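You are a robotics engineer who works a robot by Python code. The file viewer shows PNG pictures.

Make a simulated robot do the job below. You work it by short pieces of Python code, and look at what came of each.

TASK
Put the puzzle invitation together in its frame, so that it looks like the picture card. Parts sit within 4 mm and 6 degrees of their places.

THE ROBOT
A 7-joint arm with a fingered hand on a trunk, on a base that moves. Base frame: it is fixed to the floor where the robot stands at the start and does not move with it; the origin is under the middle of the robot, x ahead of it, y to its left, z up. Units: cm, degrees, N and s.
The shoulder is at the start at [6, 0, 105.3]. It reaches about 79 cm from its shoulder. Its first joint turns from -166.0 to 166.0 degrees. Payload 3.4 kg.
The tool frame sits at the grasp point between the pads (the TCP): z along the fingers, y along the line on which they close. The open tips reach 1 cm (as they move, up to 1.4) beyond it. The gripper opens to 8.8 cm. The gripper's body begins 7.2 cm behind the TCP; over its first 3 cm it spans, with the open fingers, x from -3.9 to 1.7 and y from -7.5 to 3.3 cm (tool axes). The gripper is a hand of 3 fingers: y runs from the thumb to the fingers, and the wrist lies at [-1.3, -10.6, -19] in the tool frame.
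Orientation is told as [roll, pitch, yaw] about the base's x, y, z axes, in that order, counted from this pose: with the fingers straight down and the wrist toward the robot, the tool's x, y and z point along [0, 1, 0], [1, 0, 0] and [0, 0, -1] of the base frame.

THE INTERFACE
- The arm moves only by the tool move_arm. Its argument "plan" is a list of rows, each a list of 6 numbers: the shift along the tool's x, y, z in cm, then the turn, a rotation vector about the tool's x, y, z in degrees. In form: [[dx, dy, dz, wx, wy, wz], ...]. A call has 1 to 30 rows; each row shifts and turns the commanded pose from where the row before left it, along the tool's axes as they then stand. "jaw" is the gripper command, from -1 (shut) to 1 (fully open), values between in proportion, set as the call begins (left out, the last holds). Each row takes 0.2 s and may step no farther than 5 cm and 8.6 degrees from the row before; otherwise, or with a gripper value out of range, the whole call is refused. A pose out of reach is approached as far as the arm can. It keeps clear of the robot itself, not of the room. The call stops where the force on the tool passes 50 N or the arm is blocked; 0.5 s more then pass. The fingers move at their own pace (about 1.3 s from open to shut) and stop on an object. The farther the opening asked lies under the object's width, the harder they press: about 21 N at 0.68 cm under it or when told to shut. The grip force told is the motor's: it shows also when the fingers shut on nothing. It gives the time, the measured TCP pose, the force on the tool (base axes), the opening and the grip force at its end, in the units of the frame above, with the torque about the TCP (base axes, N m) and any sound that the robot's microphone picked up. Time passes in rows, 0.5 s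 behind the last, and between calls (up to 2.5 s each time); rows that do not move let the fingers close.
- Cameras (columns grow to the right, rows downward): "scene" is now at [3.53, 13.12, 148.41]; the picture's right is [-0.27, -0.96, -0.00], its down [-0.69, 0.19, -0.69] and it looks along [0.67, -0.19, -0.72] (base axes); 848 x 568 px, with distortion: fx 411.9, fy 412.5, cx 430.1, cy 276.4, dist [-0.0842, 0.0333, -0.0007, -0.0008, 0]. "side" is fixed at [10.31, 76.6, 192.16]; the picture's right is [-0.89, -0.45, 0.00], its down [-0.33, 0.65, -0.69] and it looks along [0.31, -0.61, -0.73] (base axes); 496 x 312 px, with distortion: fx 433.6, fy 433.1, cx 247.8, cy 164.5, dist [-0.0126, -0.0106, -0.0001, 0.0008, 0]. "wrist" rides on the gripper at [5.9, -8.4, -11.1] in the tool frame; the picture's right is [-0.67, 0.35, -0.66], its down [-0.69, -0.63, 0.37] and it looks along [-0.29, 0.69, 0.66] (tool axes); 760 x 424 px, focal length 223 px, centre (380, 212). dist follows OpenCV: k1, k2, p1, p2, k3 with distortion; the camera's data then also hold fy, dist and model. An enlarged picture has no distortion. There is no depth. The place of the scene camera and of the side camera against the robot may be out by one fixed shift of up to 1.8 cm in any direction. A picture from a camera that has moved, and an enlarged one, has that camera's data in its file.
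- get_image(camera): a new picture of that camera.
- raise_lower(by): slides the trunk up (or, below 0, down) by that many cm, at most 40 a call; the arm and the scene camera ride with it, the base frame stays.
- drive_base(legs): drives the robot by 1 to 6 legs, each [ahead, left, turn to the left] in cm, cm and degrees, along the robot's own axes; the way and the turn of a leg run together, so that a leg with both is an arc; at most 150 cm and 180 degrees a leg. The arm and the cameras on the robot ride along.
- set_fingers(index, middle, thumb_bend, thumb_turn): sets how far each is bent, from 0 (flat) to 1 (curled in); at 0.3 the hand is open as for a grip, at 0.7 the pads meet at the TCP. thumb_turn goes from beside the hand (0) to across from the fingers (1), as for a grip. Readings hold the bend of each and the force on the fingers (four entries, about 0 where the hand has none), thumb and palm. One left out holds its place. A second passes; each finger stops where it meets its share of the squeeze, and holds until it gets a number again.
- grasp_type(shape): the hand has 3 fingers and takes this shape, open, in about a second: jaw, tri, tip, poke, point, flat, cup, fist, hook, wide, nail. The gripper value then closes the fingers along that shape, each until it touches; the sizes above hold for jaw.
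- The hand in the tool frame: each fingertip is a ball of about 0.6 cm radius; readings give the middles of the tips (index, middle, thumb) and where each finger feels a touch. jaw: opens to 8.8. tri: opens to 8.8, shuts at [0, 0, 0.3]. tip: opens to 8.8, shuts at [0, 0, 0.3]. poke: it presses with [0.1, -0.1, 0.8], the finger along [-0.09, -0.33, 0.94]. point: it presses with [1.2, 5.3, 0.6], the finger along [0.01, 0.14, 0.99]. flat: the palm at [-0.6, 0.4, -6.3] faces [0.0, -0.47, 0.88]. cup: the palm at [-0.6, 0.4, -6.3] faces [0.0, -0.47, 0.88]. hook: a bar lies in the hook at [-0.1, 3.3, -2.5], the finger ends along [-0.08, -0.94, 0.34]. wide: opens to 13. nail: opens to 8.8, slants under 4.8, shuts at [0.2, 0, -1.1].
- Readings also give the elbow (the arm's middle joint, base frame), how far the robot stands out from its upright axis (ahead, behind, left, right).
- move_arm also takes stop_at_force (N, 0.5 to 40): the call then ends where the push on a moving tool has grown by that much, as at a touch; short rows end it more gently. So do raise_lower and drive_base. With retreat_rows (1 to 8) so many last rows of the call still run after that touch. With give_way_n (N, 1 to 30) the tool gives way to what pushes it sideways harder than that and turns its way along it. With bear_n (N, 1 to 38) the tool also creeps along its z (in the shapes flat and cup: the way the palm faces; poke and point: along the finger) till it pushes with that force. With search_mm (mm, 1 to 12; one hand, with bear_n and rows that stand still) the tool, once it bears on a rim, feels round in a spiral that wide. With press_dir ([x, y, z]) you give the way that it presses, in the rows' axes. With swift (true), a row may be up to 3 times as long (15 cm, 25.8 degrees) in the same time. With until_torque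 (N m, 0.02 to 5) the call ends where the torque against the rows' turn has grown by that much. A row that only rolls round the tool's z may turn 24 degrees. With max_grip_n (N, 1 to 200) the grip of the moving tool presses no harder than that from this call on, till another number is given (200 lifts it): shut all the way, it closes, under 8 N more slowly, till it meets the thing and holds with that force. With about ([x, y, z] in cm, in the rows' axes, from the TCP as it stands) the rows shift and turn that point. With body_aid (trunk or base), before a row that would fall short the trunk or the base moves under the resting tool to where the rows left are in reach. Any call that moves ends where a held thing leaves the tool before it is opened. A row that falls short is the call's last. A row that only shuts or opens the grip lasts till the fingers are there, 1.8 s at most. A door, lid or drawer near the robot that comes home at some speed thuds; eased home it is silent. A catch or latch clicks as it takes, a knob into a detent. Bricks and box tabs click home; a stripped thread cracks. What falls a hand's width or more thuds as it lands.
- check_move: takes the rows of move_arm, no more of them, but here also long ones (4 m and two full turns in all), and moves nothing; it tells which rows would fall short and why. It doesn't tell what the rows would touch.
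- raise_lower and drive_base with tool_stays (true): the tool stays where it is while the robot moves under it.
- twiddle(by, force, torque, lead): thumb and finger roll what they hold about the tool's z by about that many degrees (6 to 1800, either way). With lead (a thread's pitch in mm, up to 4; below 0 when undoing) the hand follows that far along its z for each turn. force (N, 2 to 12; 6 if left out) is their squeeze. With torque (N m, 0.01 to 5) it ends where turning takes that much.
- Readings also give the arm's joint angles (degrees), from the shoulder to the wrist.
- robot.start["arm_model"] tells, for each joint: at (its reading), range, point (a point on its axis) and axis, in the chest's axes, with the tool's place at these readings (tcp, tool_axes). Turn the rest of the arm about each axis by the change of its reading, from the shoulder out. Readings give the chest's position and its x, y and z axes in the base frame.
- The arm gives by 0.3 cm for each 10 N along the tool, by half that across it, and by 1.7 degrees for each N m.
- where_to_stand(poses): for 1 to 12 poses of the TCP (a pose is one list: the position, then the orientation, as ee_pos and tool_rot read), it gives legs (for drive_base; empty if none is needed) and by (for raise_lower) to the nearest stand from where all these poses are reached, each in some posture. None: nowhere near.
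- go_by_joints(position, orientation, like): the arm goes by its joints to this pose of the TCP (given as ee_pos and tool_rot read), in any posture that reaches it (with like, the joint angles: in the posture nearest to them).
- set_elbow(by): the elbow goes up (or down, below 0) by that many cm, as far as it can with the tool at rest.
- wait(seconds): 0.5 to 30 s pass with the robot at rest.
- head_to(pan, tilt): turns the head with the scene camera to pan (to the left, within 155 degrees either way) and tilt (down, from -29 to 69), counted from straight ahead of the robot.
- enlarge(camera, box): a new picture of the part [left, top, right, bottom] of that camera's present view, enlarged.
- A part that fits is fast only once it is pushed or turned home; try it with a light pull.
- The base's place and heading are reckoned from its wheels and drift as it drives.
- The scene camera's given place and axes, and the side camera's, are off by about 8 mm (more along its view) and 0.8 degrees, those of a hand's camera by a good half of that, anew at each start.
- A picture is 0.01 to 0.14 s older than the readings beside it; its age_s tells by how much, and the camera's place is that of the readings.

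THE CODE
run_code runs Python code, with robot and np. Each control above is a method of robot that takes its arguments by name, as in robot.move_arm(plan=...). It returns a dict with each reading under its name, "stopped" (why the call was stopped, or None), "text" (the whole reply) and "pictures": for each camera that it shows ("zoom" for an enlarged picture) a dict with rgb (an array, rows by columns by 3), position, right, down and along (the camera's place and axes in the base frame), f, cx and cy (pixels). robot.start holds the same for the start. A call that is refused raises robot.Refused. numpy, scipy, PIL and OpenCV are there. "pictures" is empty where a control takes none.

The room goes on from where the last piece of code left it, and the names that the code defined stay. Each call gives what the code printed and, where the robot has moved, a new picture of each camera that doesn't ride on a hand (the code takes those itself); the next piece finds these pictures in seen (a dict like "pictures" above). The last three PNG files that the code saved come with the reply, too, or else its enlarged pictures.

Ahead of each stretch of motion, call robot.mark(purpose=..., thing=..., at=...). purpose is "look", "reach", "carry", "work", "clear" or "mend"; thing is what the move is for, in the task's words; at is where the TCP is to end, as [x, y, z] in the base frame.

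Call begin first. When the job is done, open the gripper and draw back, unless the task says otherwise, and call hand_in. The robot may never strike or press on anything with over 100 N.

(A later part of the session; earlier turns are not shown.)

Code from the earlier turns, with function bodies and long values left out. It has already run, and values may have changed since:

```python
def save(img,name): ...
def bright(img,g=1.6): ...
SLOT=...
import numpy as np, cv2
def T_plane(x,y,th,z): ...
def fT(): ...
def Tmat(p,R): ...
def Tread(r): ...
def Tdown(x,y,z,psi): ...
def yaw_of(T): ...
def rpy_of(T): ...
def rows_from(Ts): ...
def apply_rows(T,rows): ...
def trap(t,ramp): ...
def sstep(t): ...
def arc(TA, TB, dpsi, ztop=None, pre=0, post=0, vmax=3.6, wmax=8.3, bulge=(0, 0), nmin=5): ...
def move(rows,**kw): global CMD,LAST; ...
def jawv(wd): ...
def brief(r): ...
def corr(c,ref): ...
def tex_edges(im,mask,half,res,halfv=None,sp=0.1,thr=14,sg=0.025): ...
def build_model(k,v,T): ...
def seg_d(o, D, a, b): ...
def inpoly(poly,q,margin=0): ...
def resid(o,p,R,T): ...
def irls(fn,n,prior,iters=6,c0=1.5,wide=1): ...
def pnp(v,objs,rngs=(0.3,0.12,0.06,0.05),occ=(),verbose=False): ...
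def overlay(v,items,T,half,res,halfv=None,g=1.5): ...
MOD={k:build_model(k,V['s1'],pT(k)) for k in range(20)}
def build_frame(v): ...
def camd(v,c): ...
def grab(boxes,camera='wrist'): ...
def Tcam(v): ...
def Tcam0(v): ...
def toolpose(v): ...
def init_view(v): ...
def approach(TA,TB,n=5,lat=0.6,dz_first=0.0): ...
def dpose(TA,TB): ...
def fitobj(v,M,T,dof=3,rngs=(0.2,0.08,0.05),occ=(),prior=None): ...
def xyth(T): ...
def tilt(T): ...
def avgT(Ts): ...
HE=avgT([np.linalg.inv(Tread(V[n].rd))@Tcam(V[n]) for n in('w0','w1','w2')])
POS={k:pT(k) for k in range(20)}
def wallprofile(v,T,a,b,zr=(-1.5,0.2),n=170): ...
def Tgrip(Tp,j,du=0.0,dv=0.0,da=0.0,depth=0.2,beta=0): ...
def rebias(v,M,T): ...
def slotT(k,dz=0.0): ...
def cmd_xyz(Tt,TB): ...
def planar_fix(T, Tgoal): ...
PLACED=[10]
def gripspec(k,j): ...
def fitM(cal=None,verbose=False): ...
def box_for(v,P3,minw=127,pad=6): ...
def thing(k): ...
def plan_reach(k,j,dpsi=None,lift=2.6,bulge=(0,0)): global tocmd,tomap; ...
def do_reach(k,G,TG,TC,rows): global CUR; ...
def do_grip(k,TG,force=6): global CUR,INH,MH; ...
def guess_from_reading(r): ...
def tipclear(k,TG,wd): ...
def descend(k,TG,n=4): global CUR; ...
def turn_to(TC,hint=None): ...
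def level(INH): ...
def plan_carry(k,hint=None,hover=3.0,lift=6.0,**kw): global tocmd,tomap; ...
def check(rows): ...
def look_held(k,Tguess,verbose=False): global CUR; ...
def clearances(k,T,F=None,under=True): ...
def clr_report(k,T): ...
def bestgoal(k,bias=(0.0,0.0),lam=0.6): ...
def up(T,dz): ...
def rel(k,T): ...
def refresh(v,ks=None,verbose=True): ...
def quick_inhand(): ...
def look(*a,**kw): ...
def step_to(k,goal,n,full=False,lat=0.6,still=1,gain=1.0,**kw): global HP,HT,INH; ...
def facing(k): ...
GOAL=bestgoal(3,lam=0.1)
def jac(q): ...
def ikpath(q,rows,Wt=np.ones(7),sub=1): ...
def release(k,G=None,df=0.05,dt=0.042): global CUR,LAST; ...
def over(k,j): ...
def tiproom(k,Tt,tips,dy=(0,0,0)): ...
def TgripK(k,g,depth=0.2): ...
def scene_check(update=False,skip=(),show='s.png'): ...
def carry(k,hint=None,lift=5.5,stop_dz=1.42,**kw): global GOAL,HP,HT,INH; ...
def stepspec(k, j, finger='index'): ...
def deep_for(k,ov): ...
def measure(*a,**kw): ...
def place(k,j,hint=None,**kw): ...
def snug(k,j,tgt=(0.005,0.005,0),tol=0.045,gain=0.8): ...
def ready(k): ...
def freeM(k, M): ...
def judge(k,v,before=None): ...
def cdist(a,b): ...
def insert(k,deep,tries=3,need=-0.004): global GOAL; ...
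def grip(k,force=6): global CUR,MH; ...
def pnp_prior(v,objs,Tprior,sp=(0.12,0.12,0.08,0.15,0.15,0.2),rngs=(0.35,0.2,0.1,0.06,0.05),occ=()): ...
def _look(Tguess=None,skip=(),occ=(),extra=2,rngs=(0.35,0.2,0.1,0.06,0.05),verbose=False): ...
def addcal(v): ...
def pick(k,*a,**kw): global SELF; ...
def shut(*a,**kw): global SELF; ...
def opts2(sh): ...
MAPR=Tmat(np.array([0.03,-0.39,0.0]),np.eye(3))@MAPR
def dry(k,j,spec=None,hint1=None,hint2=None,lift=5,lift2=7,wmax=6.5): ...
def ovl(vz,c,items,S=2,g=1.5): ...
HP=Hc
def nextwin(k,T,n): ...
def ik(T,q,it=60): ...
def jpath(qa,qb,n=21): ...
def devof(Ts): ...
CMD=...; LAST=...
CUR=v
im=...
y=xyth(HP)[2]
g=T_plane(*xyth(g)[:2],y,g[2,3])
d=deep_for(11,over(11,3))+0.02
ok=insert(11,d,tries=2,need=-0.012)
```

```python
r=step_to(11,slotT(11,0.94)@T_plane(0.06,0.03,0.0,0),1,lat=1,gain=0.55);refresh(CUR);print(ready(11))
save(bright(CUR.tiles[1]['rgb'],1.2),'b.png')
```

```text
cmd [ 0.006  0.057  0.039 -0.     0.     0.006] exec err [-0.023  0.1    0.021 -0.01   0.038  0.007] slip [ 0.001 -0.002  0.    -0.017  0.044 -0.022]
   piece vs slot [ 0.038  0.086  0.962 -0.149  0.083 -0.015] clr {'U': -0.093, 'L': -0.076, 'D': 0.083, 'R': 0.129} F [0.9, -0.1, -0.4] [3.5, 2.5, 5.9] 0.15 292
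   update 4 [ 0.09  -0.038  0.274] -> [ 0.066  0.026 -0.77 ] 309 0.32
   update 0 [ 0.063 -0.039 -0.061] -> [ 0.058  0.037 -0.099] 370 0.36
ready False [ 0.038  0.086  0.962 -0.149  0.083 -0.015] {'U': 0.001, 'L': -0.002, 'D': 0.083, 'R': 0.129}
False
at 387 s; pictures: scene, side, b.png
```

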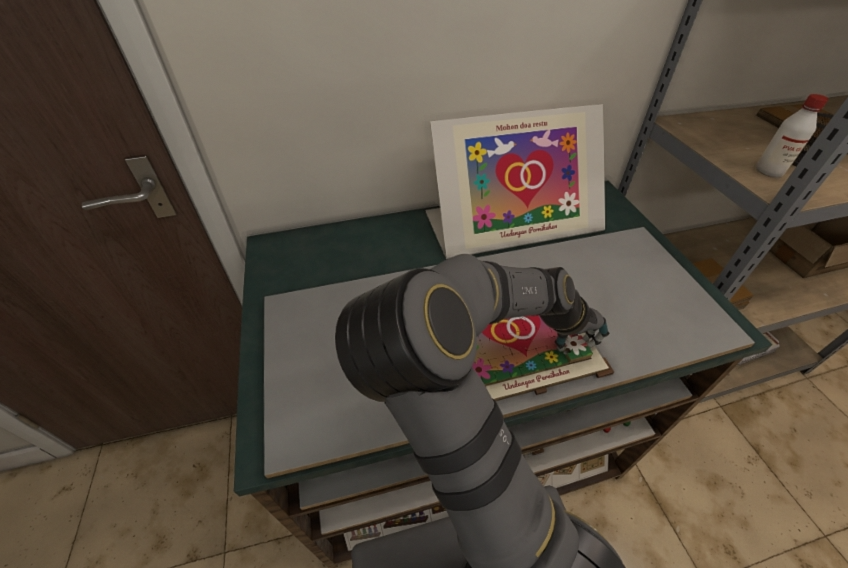

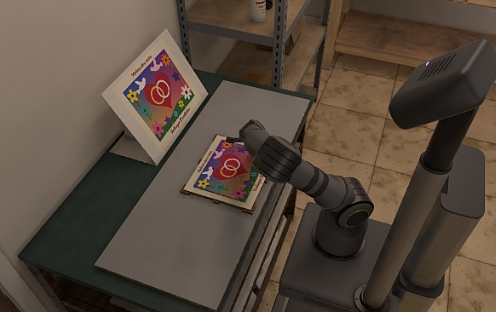

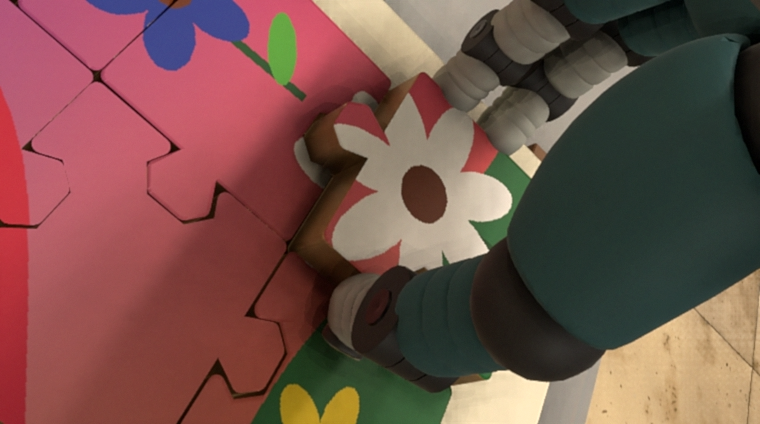

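```python
ok=release(11);print(ok)
save(bright(CUR.tiles[1]['rgb'],1.2),'b.png')
```

```text
released 11 from [ 0.038  0.086  0.962 -0.149  0.083 -0.015] to [ 0.033  0.072 -0.022  0.038  0.05  -0.022] 363 0.24 fingers [0.0, 0.0, 0.0, 0.1, 0.0, 0.0] 4.84
   update 18 [0.069 0.009 0.227] -> [ 0.06   0.038 -0.52 ] 317 0.32
   update 4 [ 0.066  0.026 -0.77 ] -> [ 0.043  0.055 -0.975] 312 0.41
   update 0 [ 0.058  0.037 -0.099] -> [ 0.037  0.071 -0.244] 380 0.37
SEATED [0.043 0.089 0.001] 0.18 {'U': 0.01, 'L': 0.02, 'D': 0.09, 'R': 0.136}
True
at 388 s; pictures: scene, side, b.png
```

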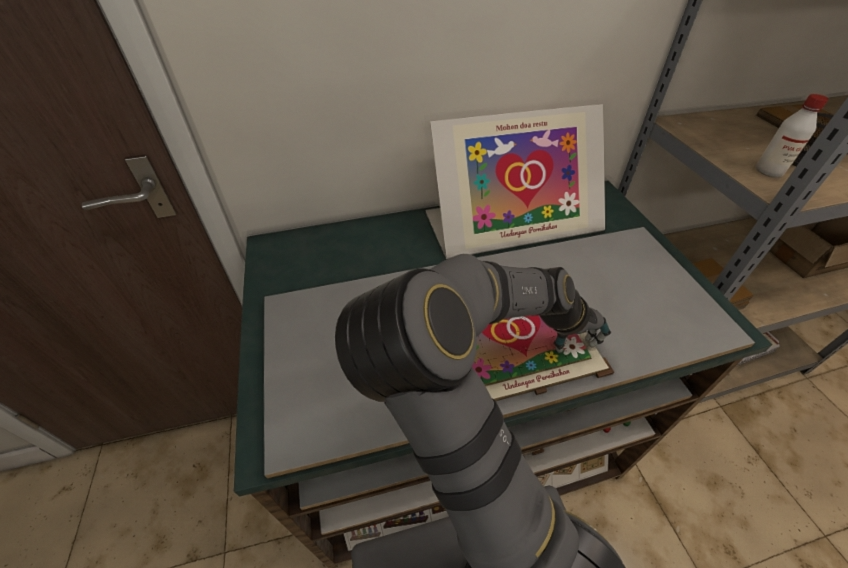

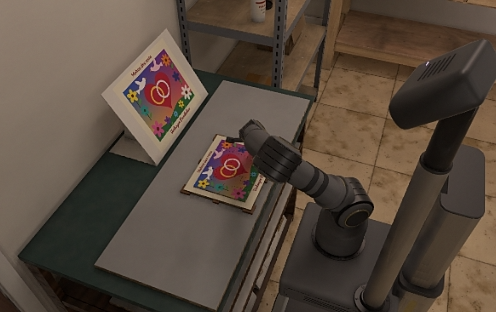

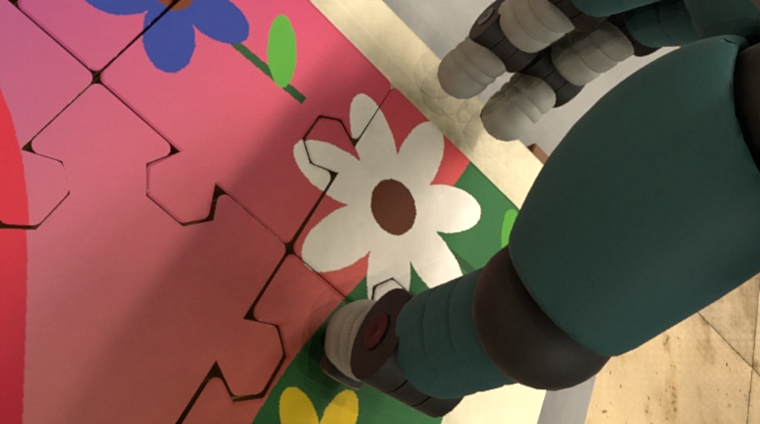

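```python
TA=CMD.copy();T1=TA.copy();T1[2,3]+=4.0
T2=TA.copy();T2[:3,3]=[47,14,103]
r1=approach(TA,T1,3,lat=1);r2=approach(T1,T2,14,lat=1.0)
print(np.abs(np.linalg.norm(np.array(r2)[:,:3],axis=1)).max());assert check(r1+r2)
robot.mark(purpose='clear',thing='the finished puzzle',at=[47.0,14.0,103.0])
r=move(r1);r=move(r2,jaw=1);print(r['text'])
vs=scene_check(update=True,show='final.png')
```

```text
3.7428180331950065
every row is in reach
time: 393.4
ee_pos: [46.94, 13.9, 103.06]
tool_rot: [0.2, -1.7, -83.4]
force: [-0.4, -0.5, -0.3]
ft_torque: [0.01, -0.01, -0.02]
width: 8.08
grip_force: 0.0
shape: jaw
bend: [0.31, 0.3, 0.35, 0.97]
finger forces: [0.0, 0.0, 0.0, 0.0, 0.0, 0.1]
fingertips: [[0.48, 4.89, 0.19], [-0.91, 5.01, 0.28], [-0.07, -4.99, 0.11]]
joint angles: [-108.1, 56.6, -104.5, 113.0, 15.7, 82.9, 83.3]
elbow: [13.36, 23.7, 120.27]
joints allow a turn about the tool's z of: [90.0, 0.0]
trunk travel left (down, up): [-52.7, 6.3]
robot x, y, heading: [12.83, 2.48, 6.0]
stands out: [42.6, 27.8, 28.3, 27.6]
chest position: [12.89, 2.39, 105.28]
chest axes: [[0.995, 0.1003, 0.0006], [-0.1003, 0.995, -0.0011], [-0.0007, 0.001, 1.0]]
head pan, tilt: [-15.7, 46.1]
10 (0, 0) had [ 0.035  0.036 -0.016] scene [ 0.034  0.036 -0.021] 419 0.31
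17 (0, 1) had [ 0.047  0.028 -0.121] scene [ 0.046  0.028 -0.108] 454 0.23
15 (0, 2) had [ 0.03  -0.013 -0.295] scene [ 0.03  -0.013 -0.276] 328 0.69
19 (0, 3) had [0.024 0.022 0.037] scene [0.025 0.022 0.037] 420 0.44
3 (0, 4) had [0.023 0.002 0.051] scene [0.023 0.002 0.061] 479 0.15
5 (1, 0) had [ 0.072  0.033 -0.345] scene [ 0.071  0.033 -0.347] 486 0.38
16 (1, 1) had [ 0.018  0.005 -0.324] scene [ 0.017  0.006 -0.316] 355 0.28
8 (1, 2) had [ 0.034 -0.01  -0.532] scene [ 0.034 -0.01  -0.522] 507 0.2
6 (1, 3) had [ 0.047 -0.025 -0.314] scene [ 0.041 -0.028 -0.183] 393 0.54
12 (1, 4) had [ 0.06  -0.008  0.125] scene [ 0.074 -0.003 -0.12 ] 399 0.3
13 (2, 2) had [ 0.047 -0.     0.126] scene [0.047 0.009 0.027] 472 0.31
18 (2, 3) had [ 0.06   0.038 -0.52 ] scene [ 0.058  0.048 -0.531] 348 0.38
4 (2, 4) had [ 0.043  0.055 -0.975] scene [ 0.045  0.061 -0.988] 429 0.37
1 (2, 1) had [ 0.003  0.013 -0.252] scene [ 0.071  0.047 -0.211] 272 0.62
9 (2, 0) had [0.075 0.02  0.195] scene [0.074 0.02  0.192] 432 0.44
2 (3, 0) had [ 0.099  0.049 -0.341] scene [ 0.098  0.049 -0.343] 520 0.27
14 (3, 1) had [ 0.072  0.033 -0.452] scene [ 0.072  0.034 -0.485] 473 0.29
7 (3, 2) had [0.06  0.046 0.066] scene [0.06  0.049 0.003] 484 0.22
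0 (3, 3) had [ 0.037  0.071 -0.244] scene [ 0.035  0.076 -0.157] 484 0.25
11 (3, 4) had [0.043 0.089 0.001] scene [0.048 0.1   0.008] 526 0.28
at 394 s; pictures: scene, side, final.png
```

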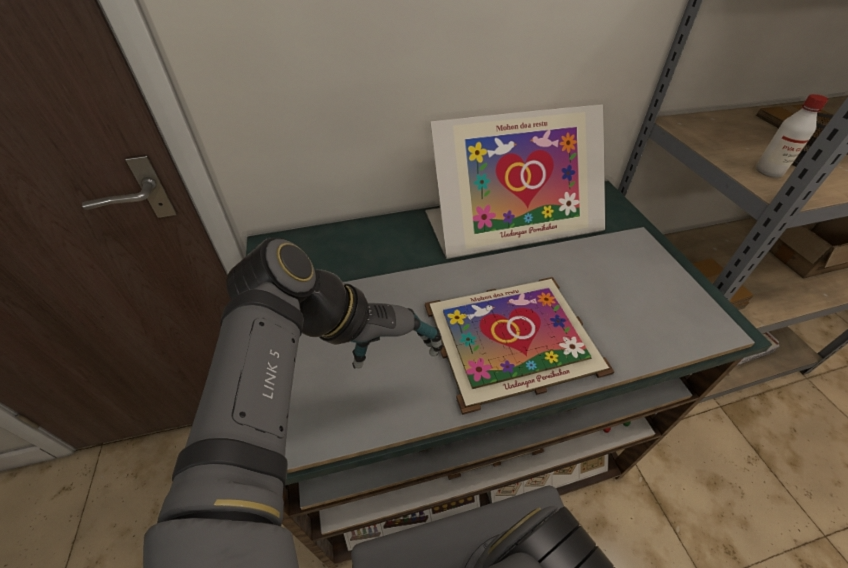

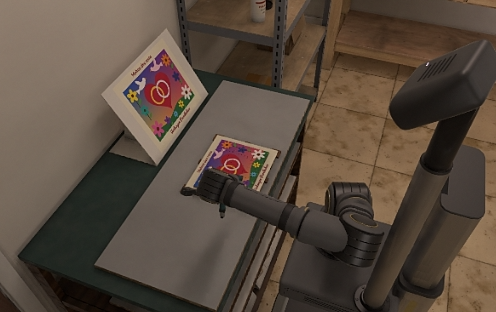

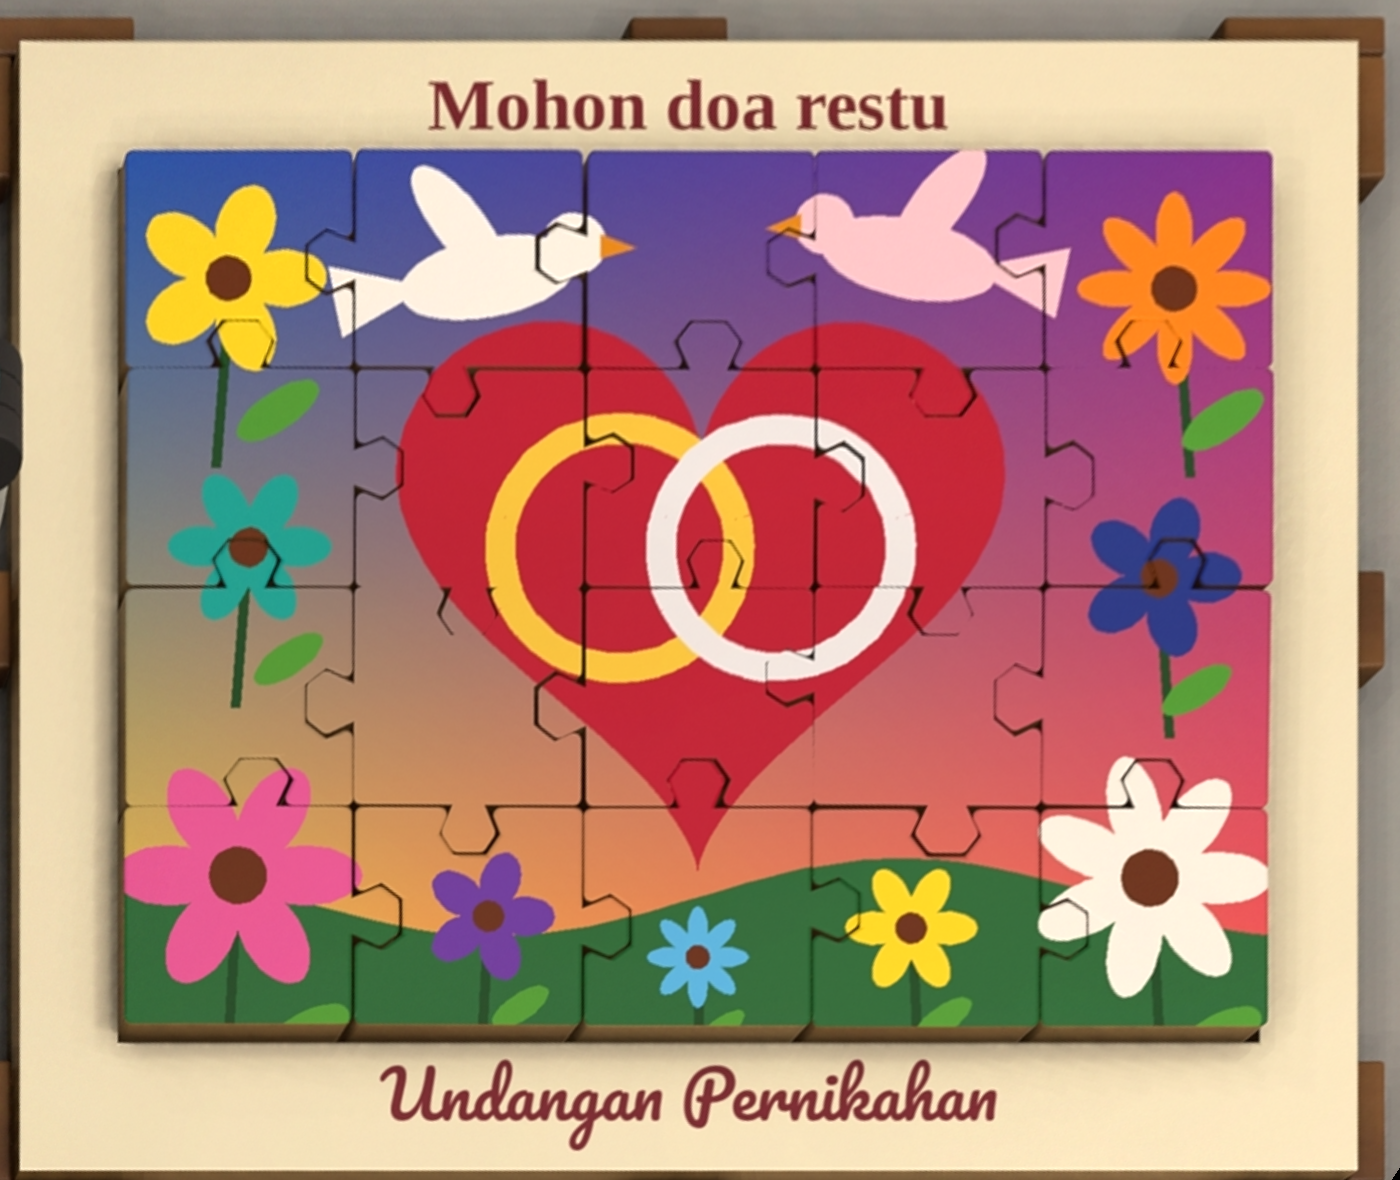

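```python
z=robot.enlarge(camera='scene',box=[425,95,615,265])['pictures']['zoom'];save(bright(z['rgb'],1.4),'card_now.png')
c=robot.get_image(camera='wrist')['pictures']['wrist'];save(bright(c['rgb'],1.2),'wrist_now.png')
POS[1]=slotT(1)@T_plane(0.071,0.047,-0.211,0)
T_=MAPR@Tread(LAST)@HE
v=grab([[250,100,430,240],[300,150,440,300]]);v.p=T_[:3,3].copy();v.R=T_[:3,:3].copy()
pnp(v,[(j,MOD[j],POS[j]) for j in POS],(0.5,0.3,0.15,0.08,0.05))
for j in PLACED:
    T,info=fitobj(v,MOD[j],POS[j],3,(0.15,0.08,0.05))
    if T is not None: print(j,SLOT[j],np.round(dpose(POS[j],T)[[0,1,5]],2),info['n'],info['med'])
    else: print(j,SLOT[j],'hidden')
save(bright(v.tiles[1]['rgb'],1.3),'wz.png')
```

```text
10 (0, 0) [-0.    0.   -0.02] 392 0.48
17 (0, 1) [ 0.   -0.01 -0.08] 443 0.59
15 (0, 2) [ 0.01 -0.03  0.34] 293 0.84
19 (0, 3) [-0.    0.   -0.15] 284 0.65
3 (0, 4) [ 0.01 -0.01 -0.21] 114 0.5
5 (1, 0) [ 0.   -0.   -0.09] 446 0.74
16 (1, 1) [-0.01 -0.01  0.38] 339 0.74
8 (1, 2) [ 0.    0.   -0.48] 427 1.0
6 (1, 3) [-0.02 -0.02 -1.21] 306 0.84
12 (1, 4) [ 0.03 -0.   -0.82] 95 0.53
13 (2, 2) [ 0.01 -0.01  0.38] 430 0.79
18 (2, 3) [ 0.04 -0.02  0.49] 259 0.79
4 (2, 4) [ 0.01 -0.02 -1.21] 126 0.81
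1 (2, 1) [ 0.04  0.05 -0.37] 273 0.65
9 (2, 0) [ 0.01  0.01 -0.04] 380 0.94
2 (3, 0) [-0.01  0.    0.05] 366 0.68
14 (3, 1) [-0.01 -0.02 -0.4 ] 365 0.85
7 (3, 2) [-0.01 -0.    0.93] 277 0.89
0 (3, 3) [-0.03  0.08  0.14] 154 0.61
11 (3, 4) [-0.   -0.01  0.07] 198 0.77
at 397 s; pictures: card_now.png, wrist_now.png, wz.png
```

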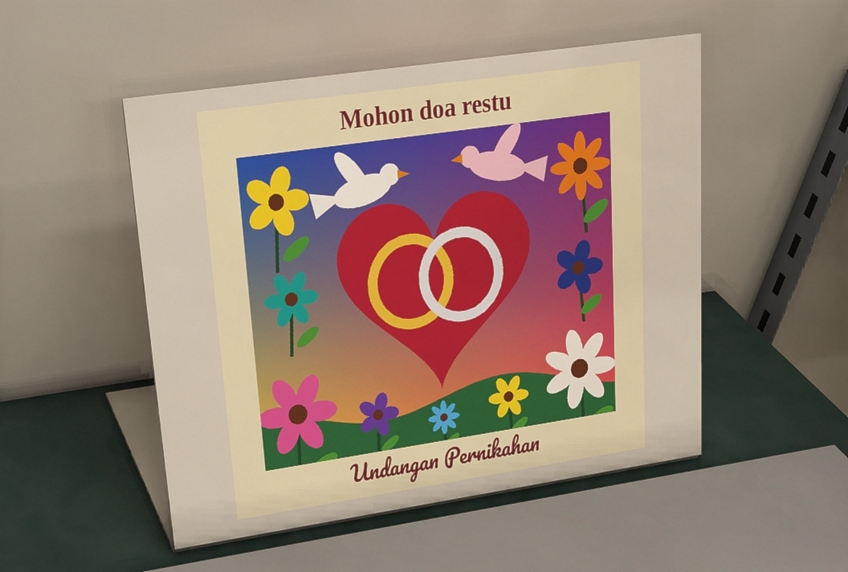

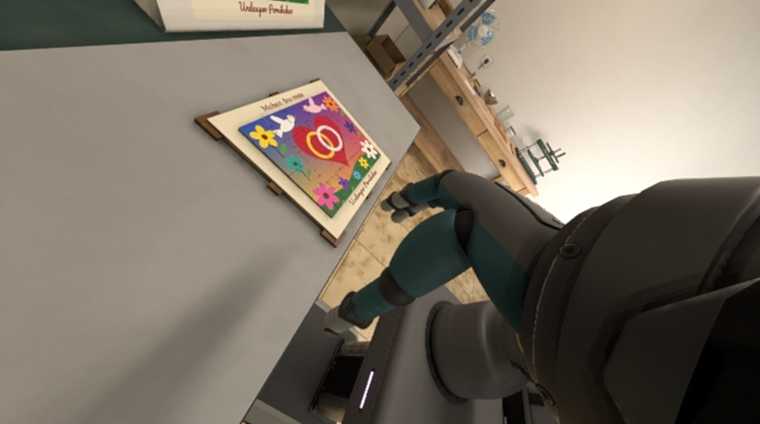

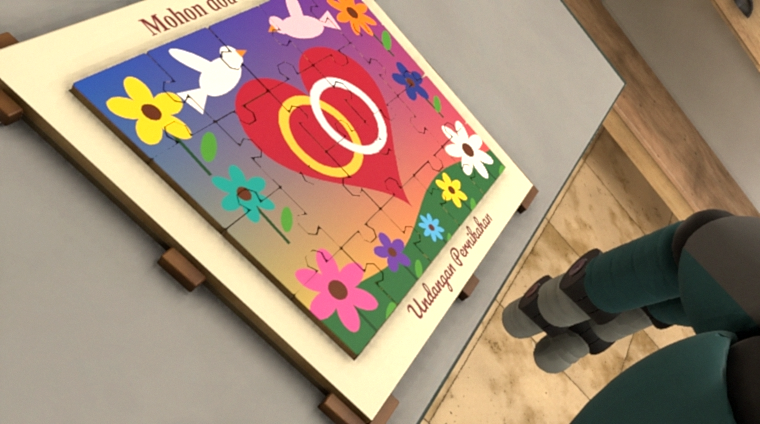

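Request:
hand_in()

```text
Handed in.
```

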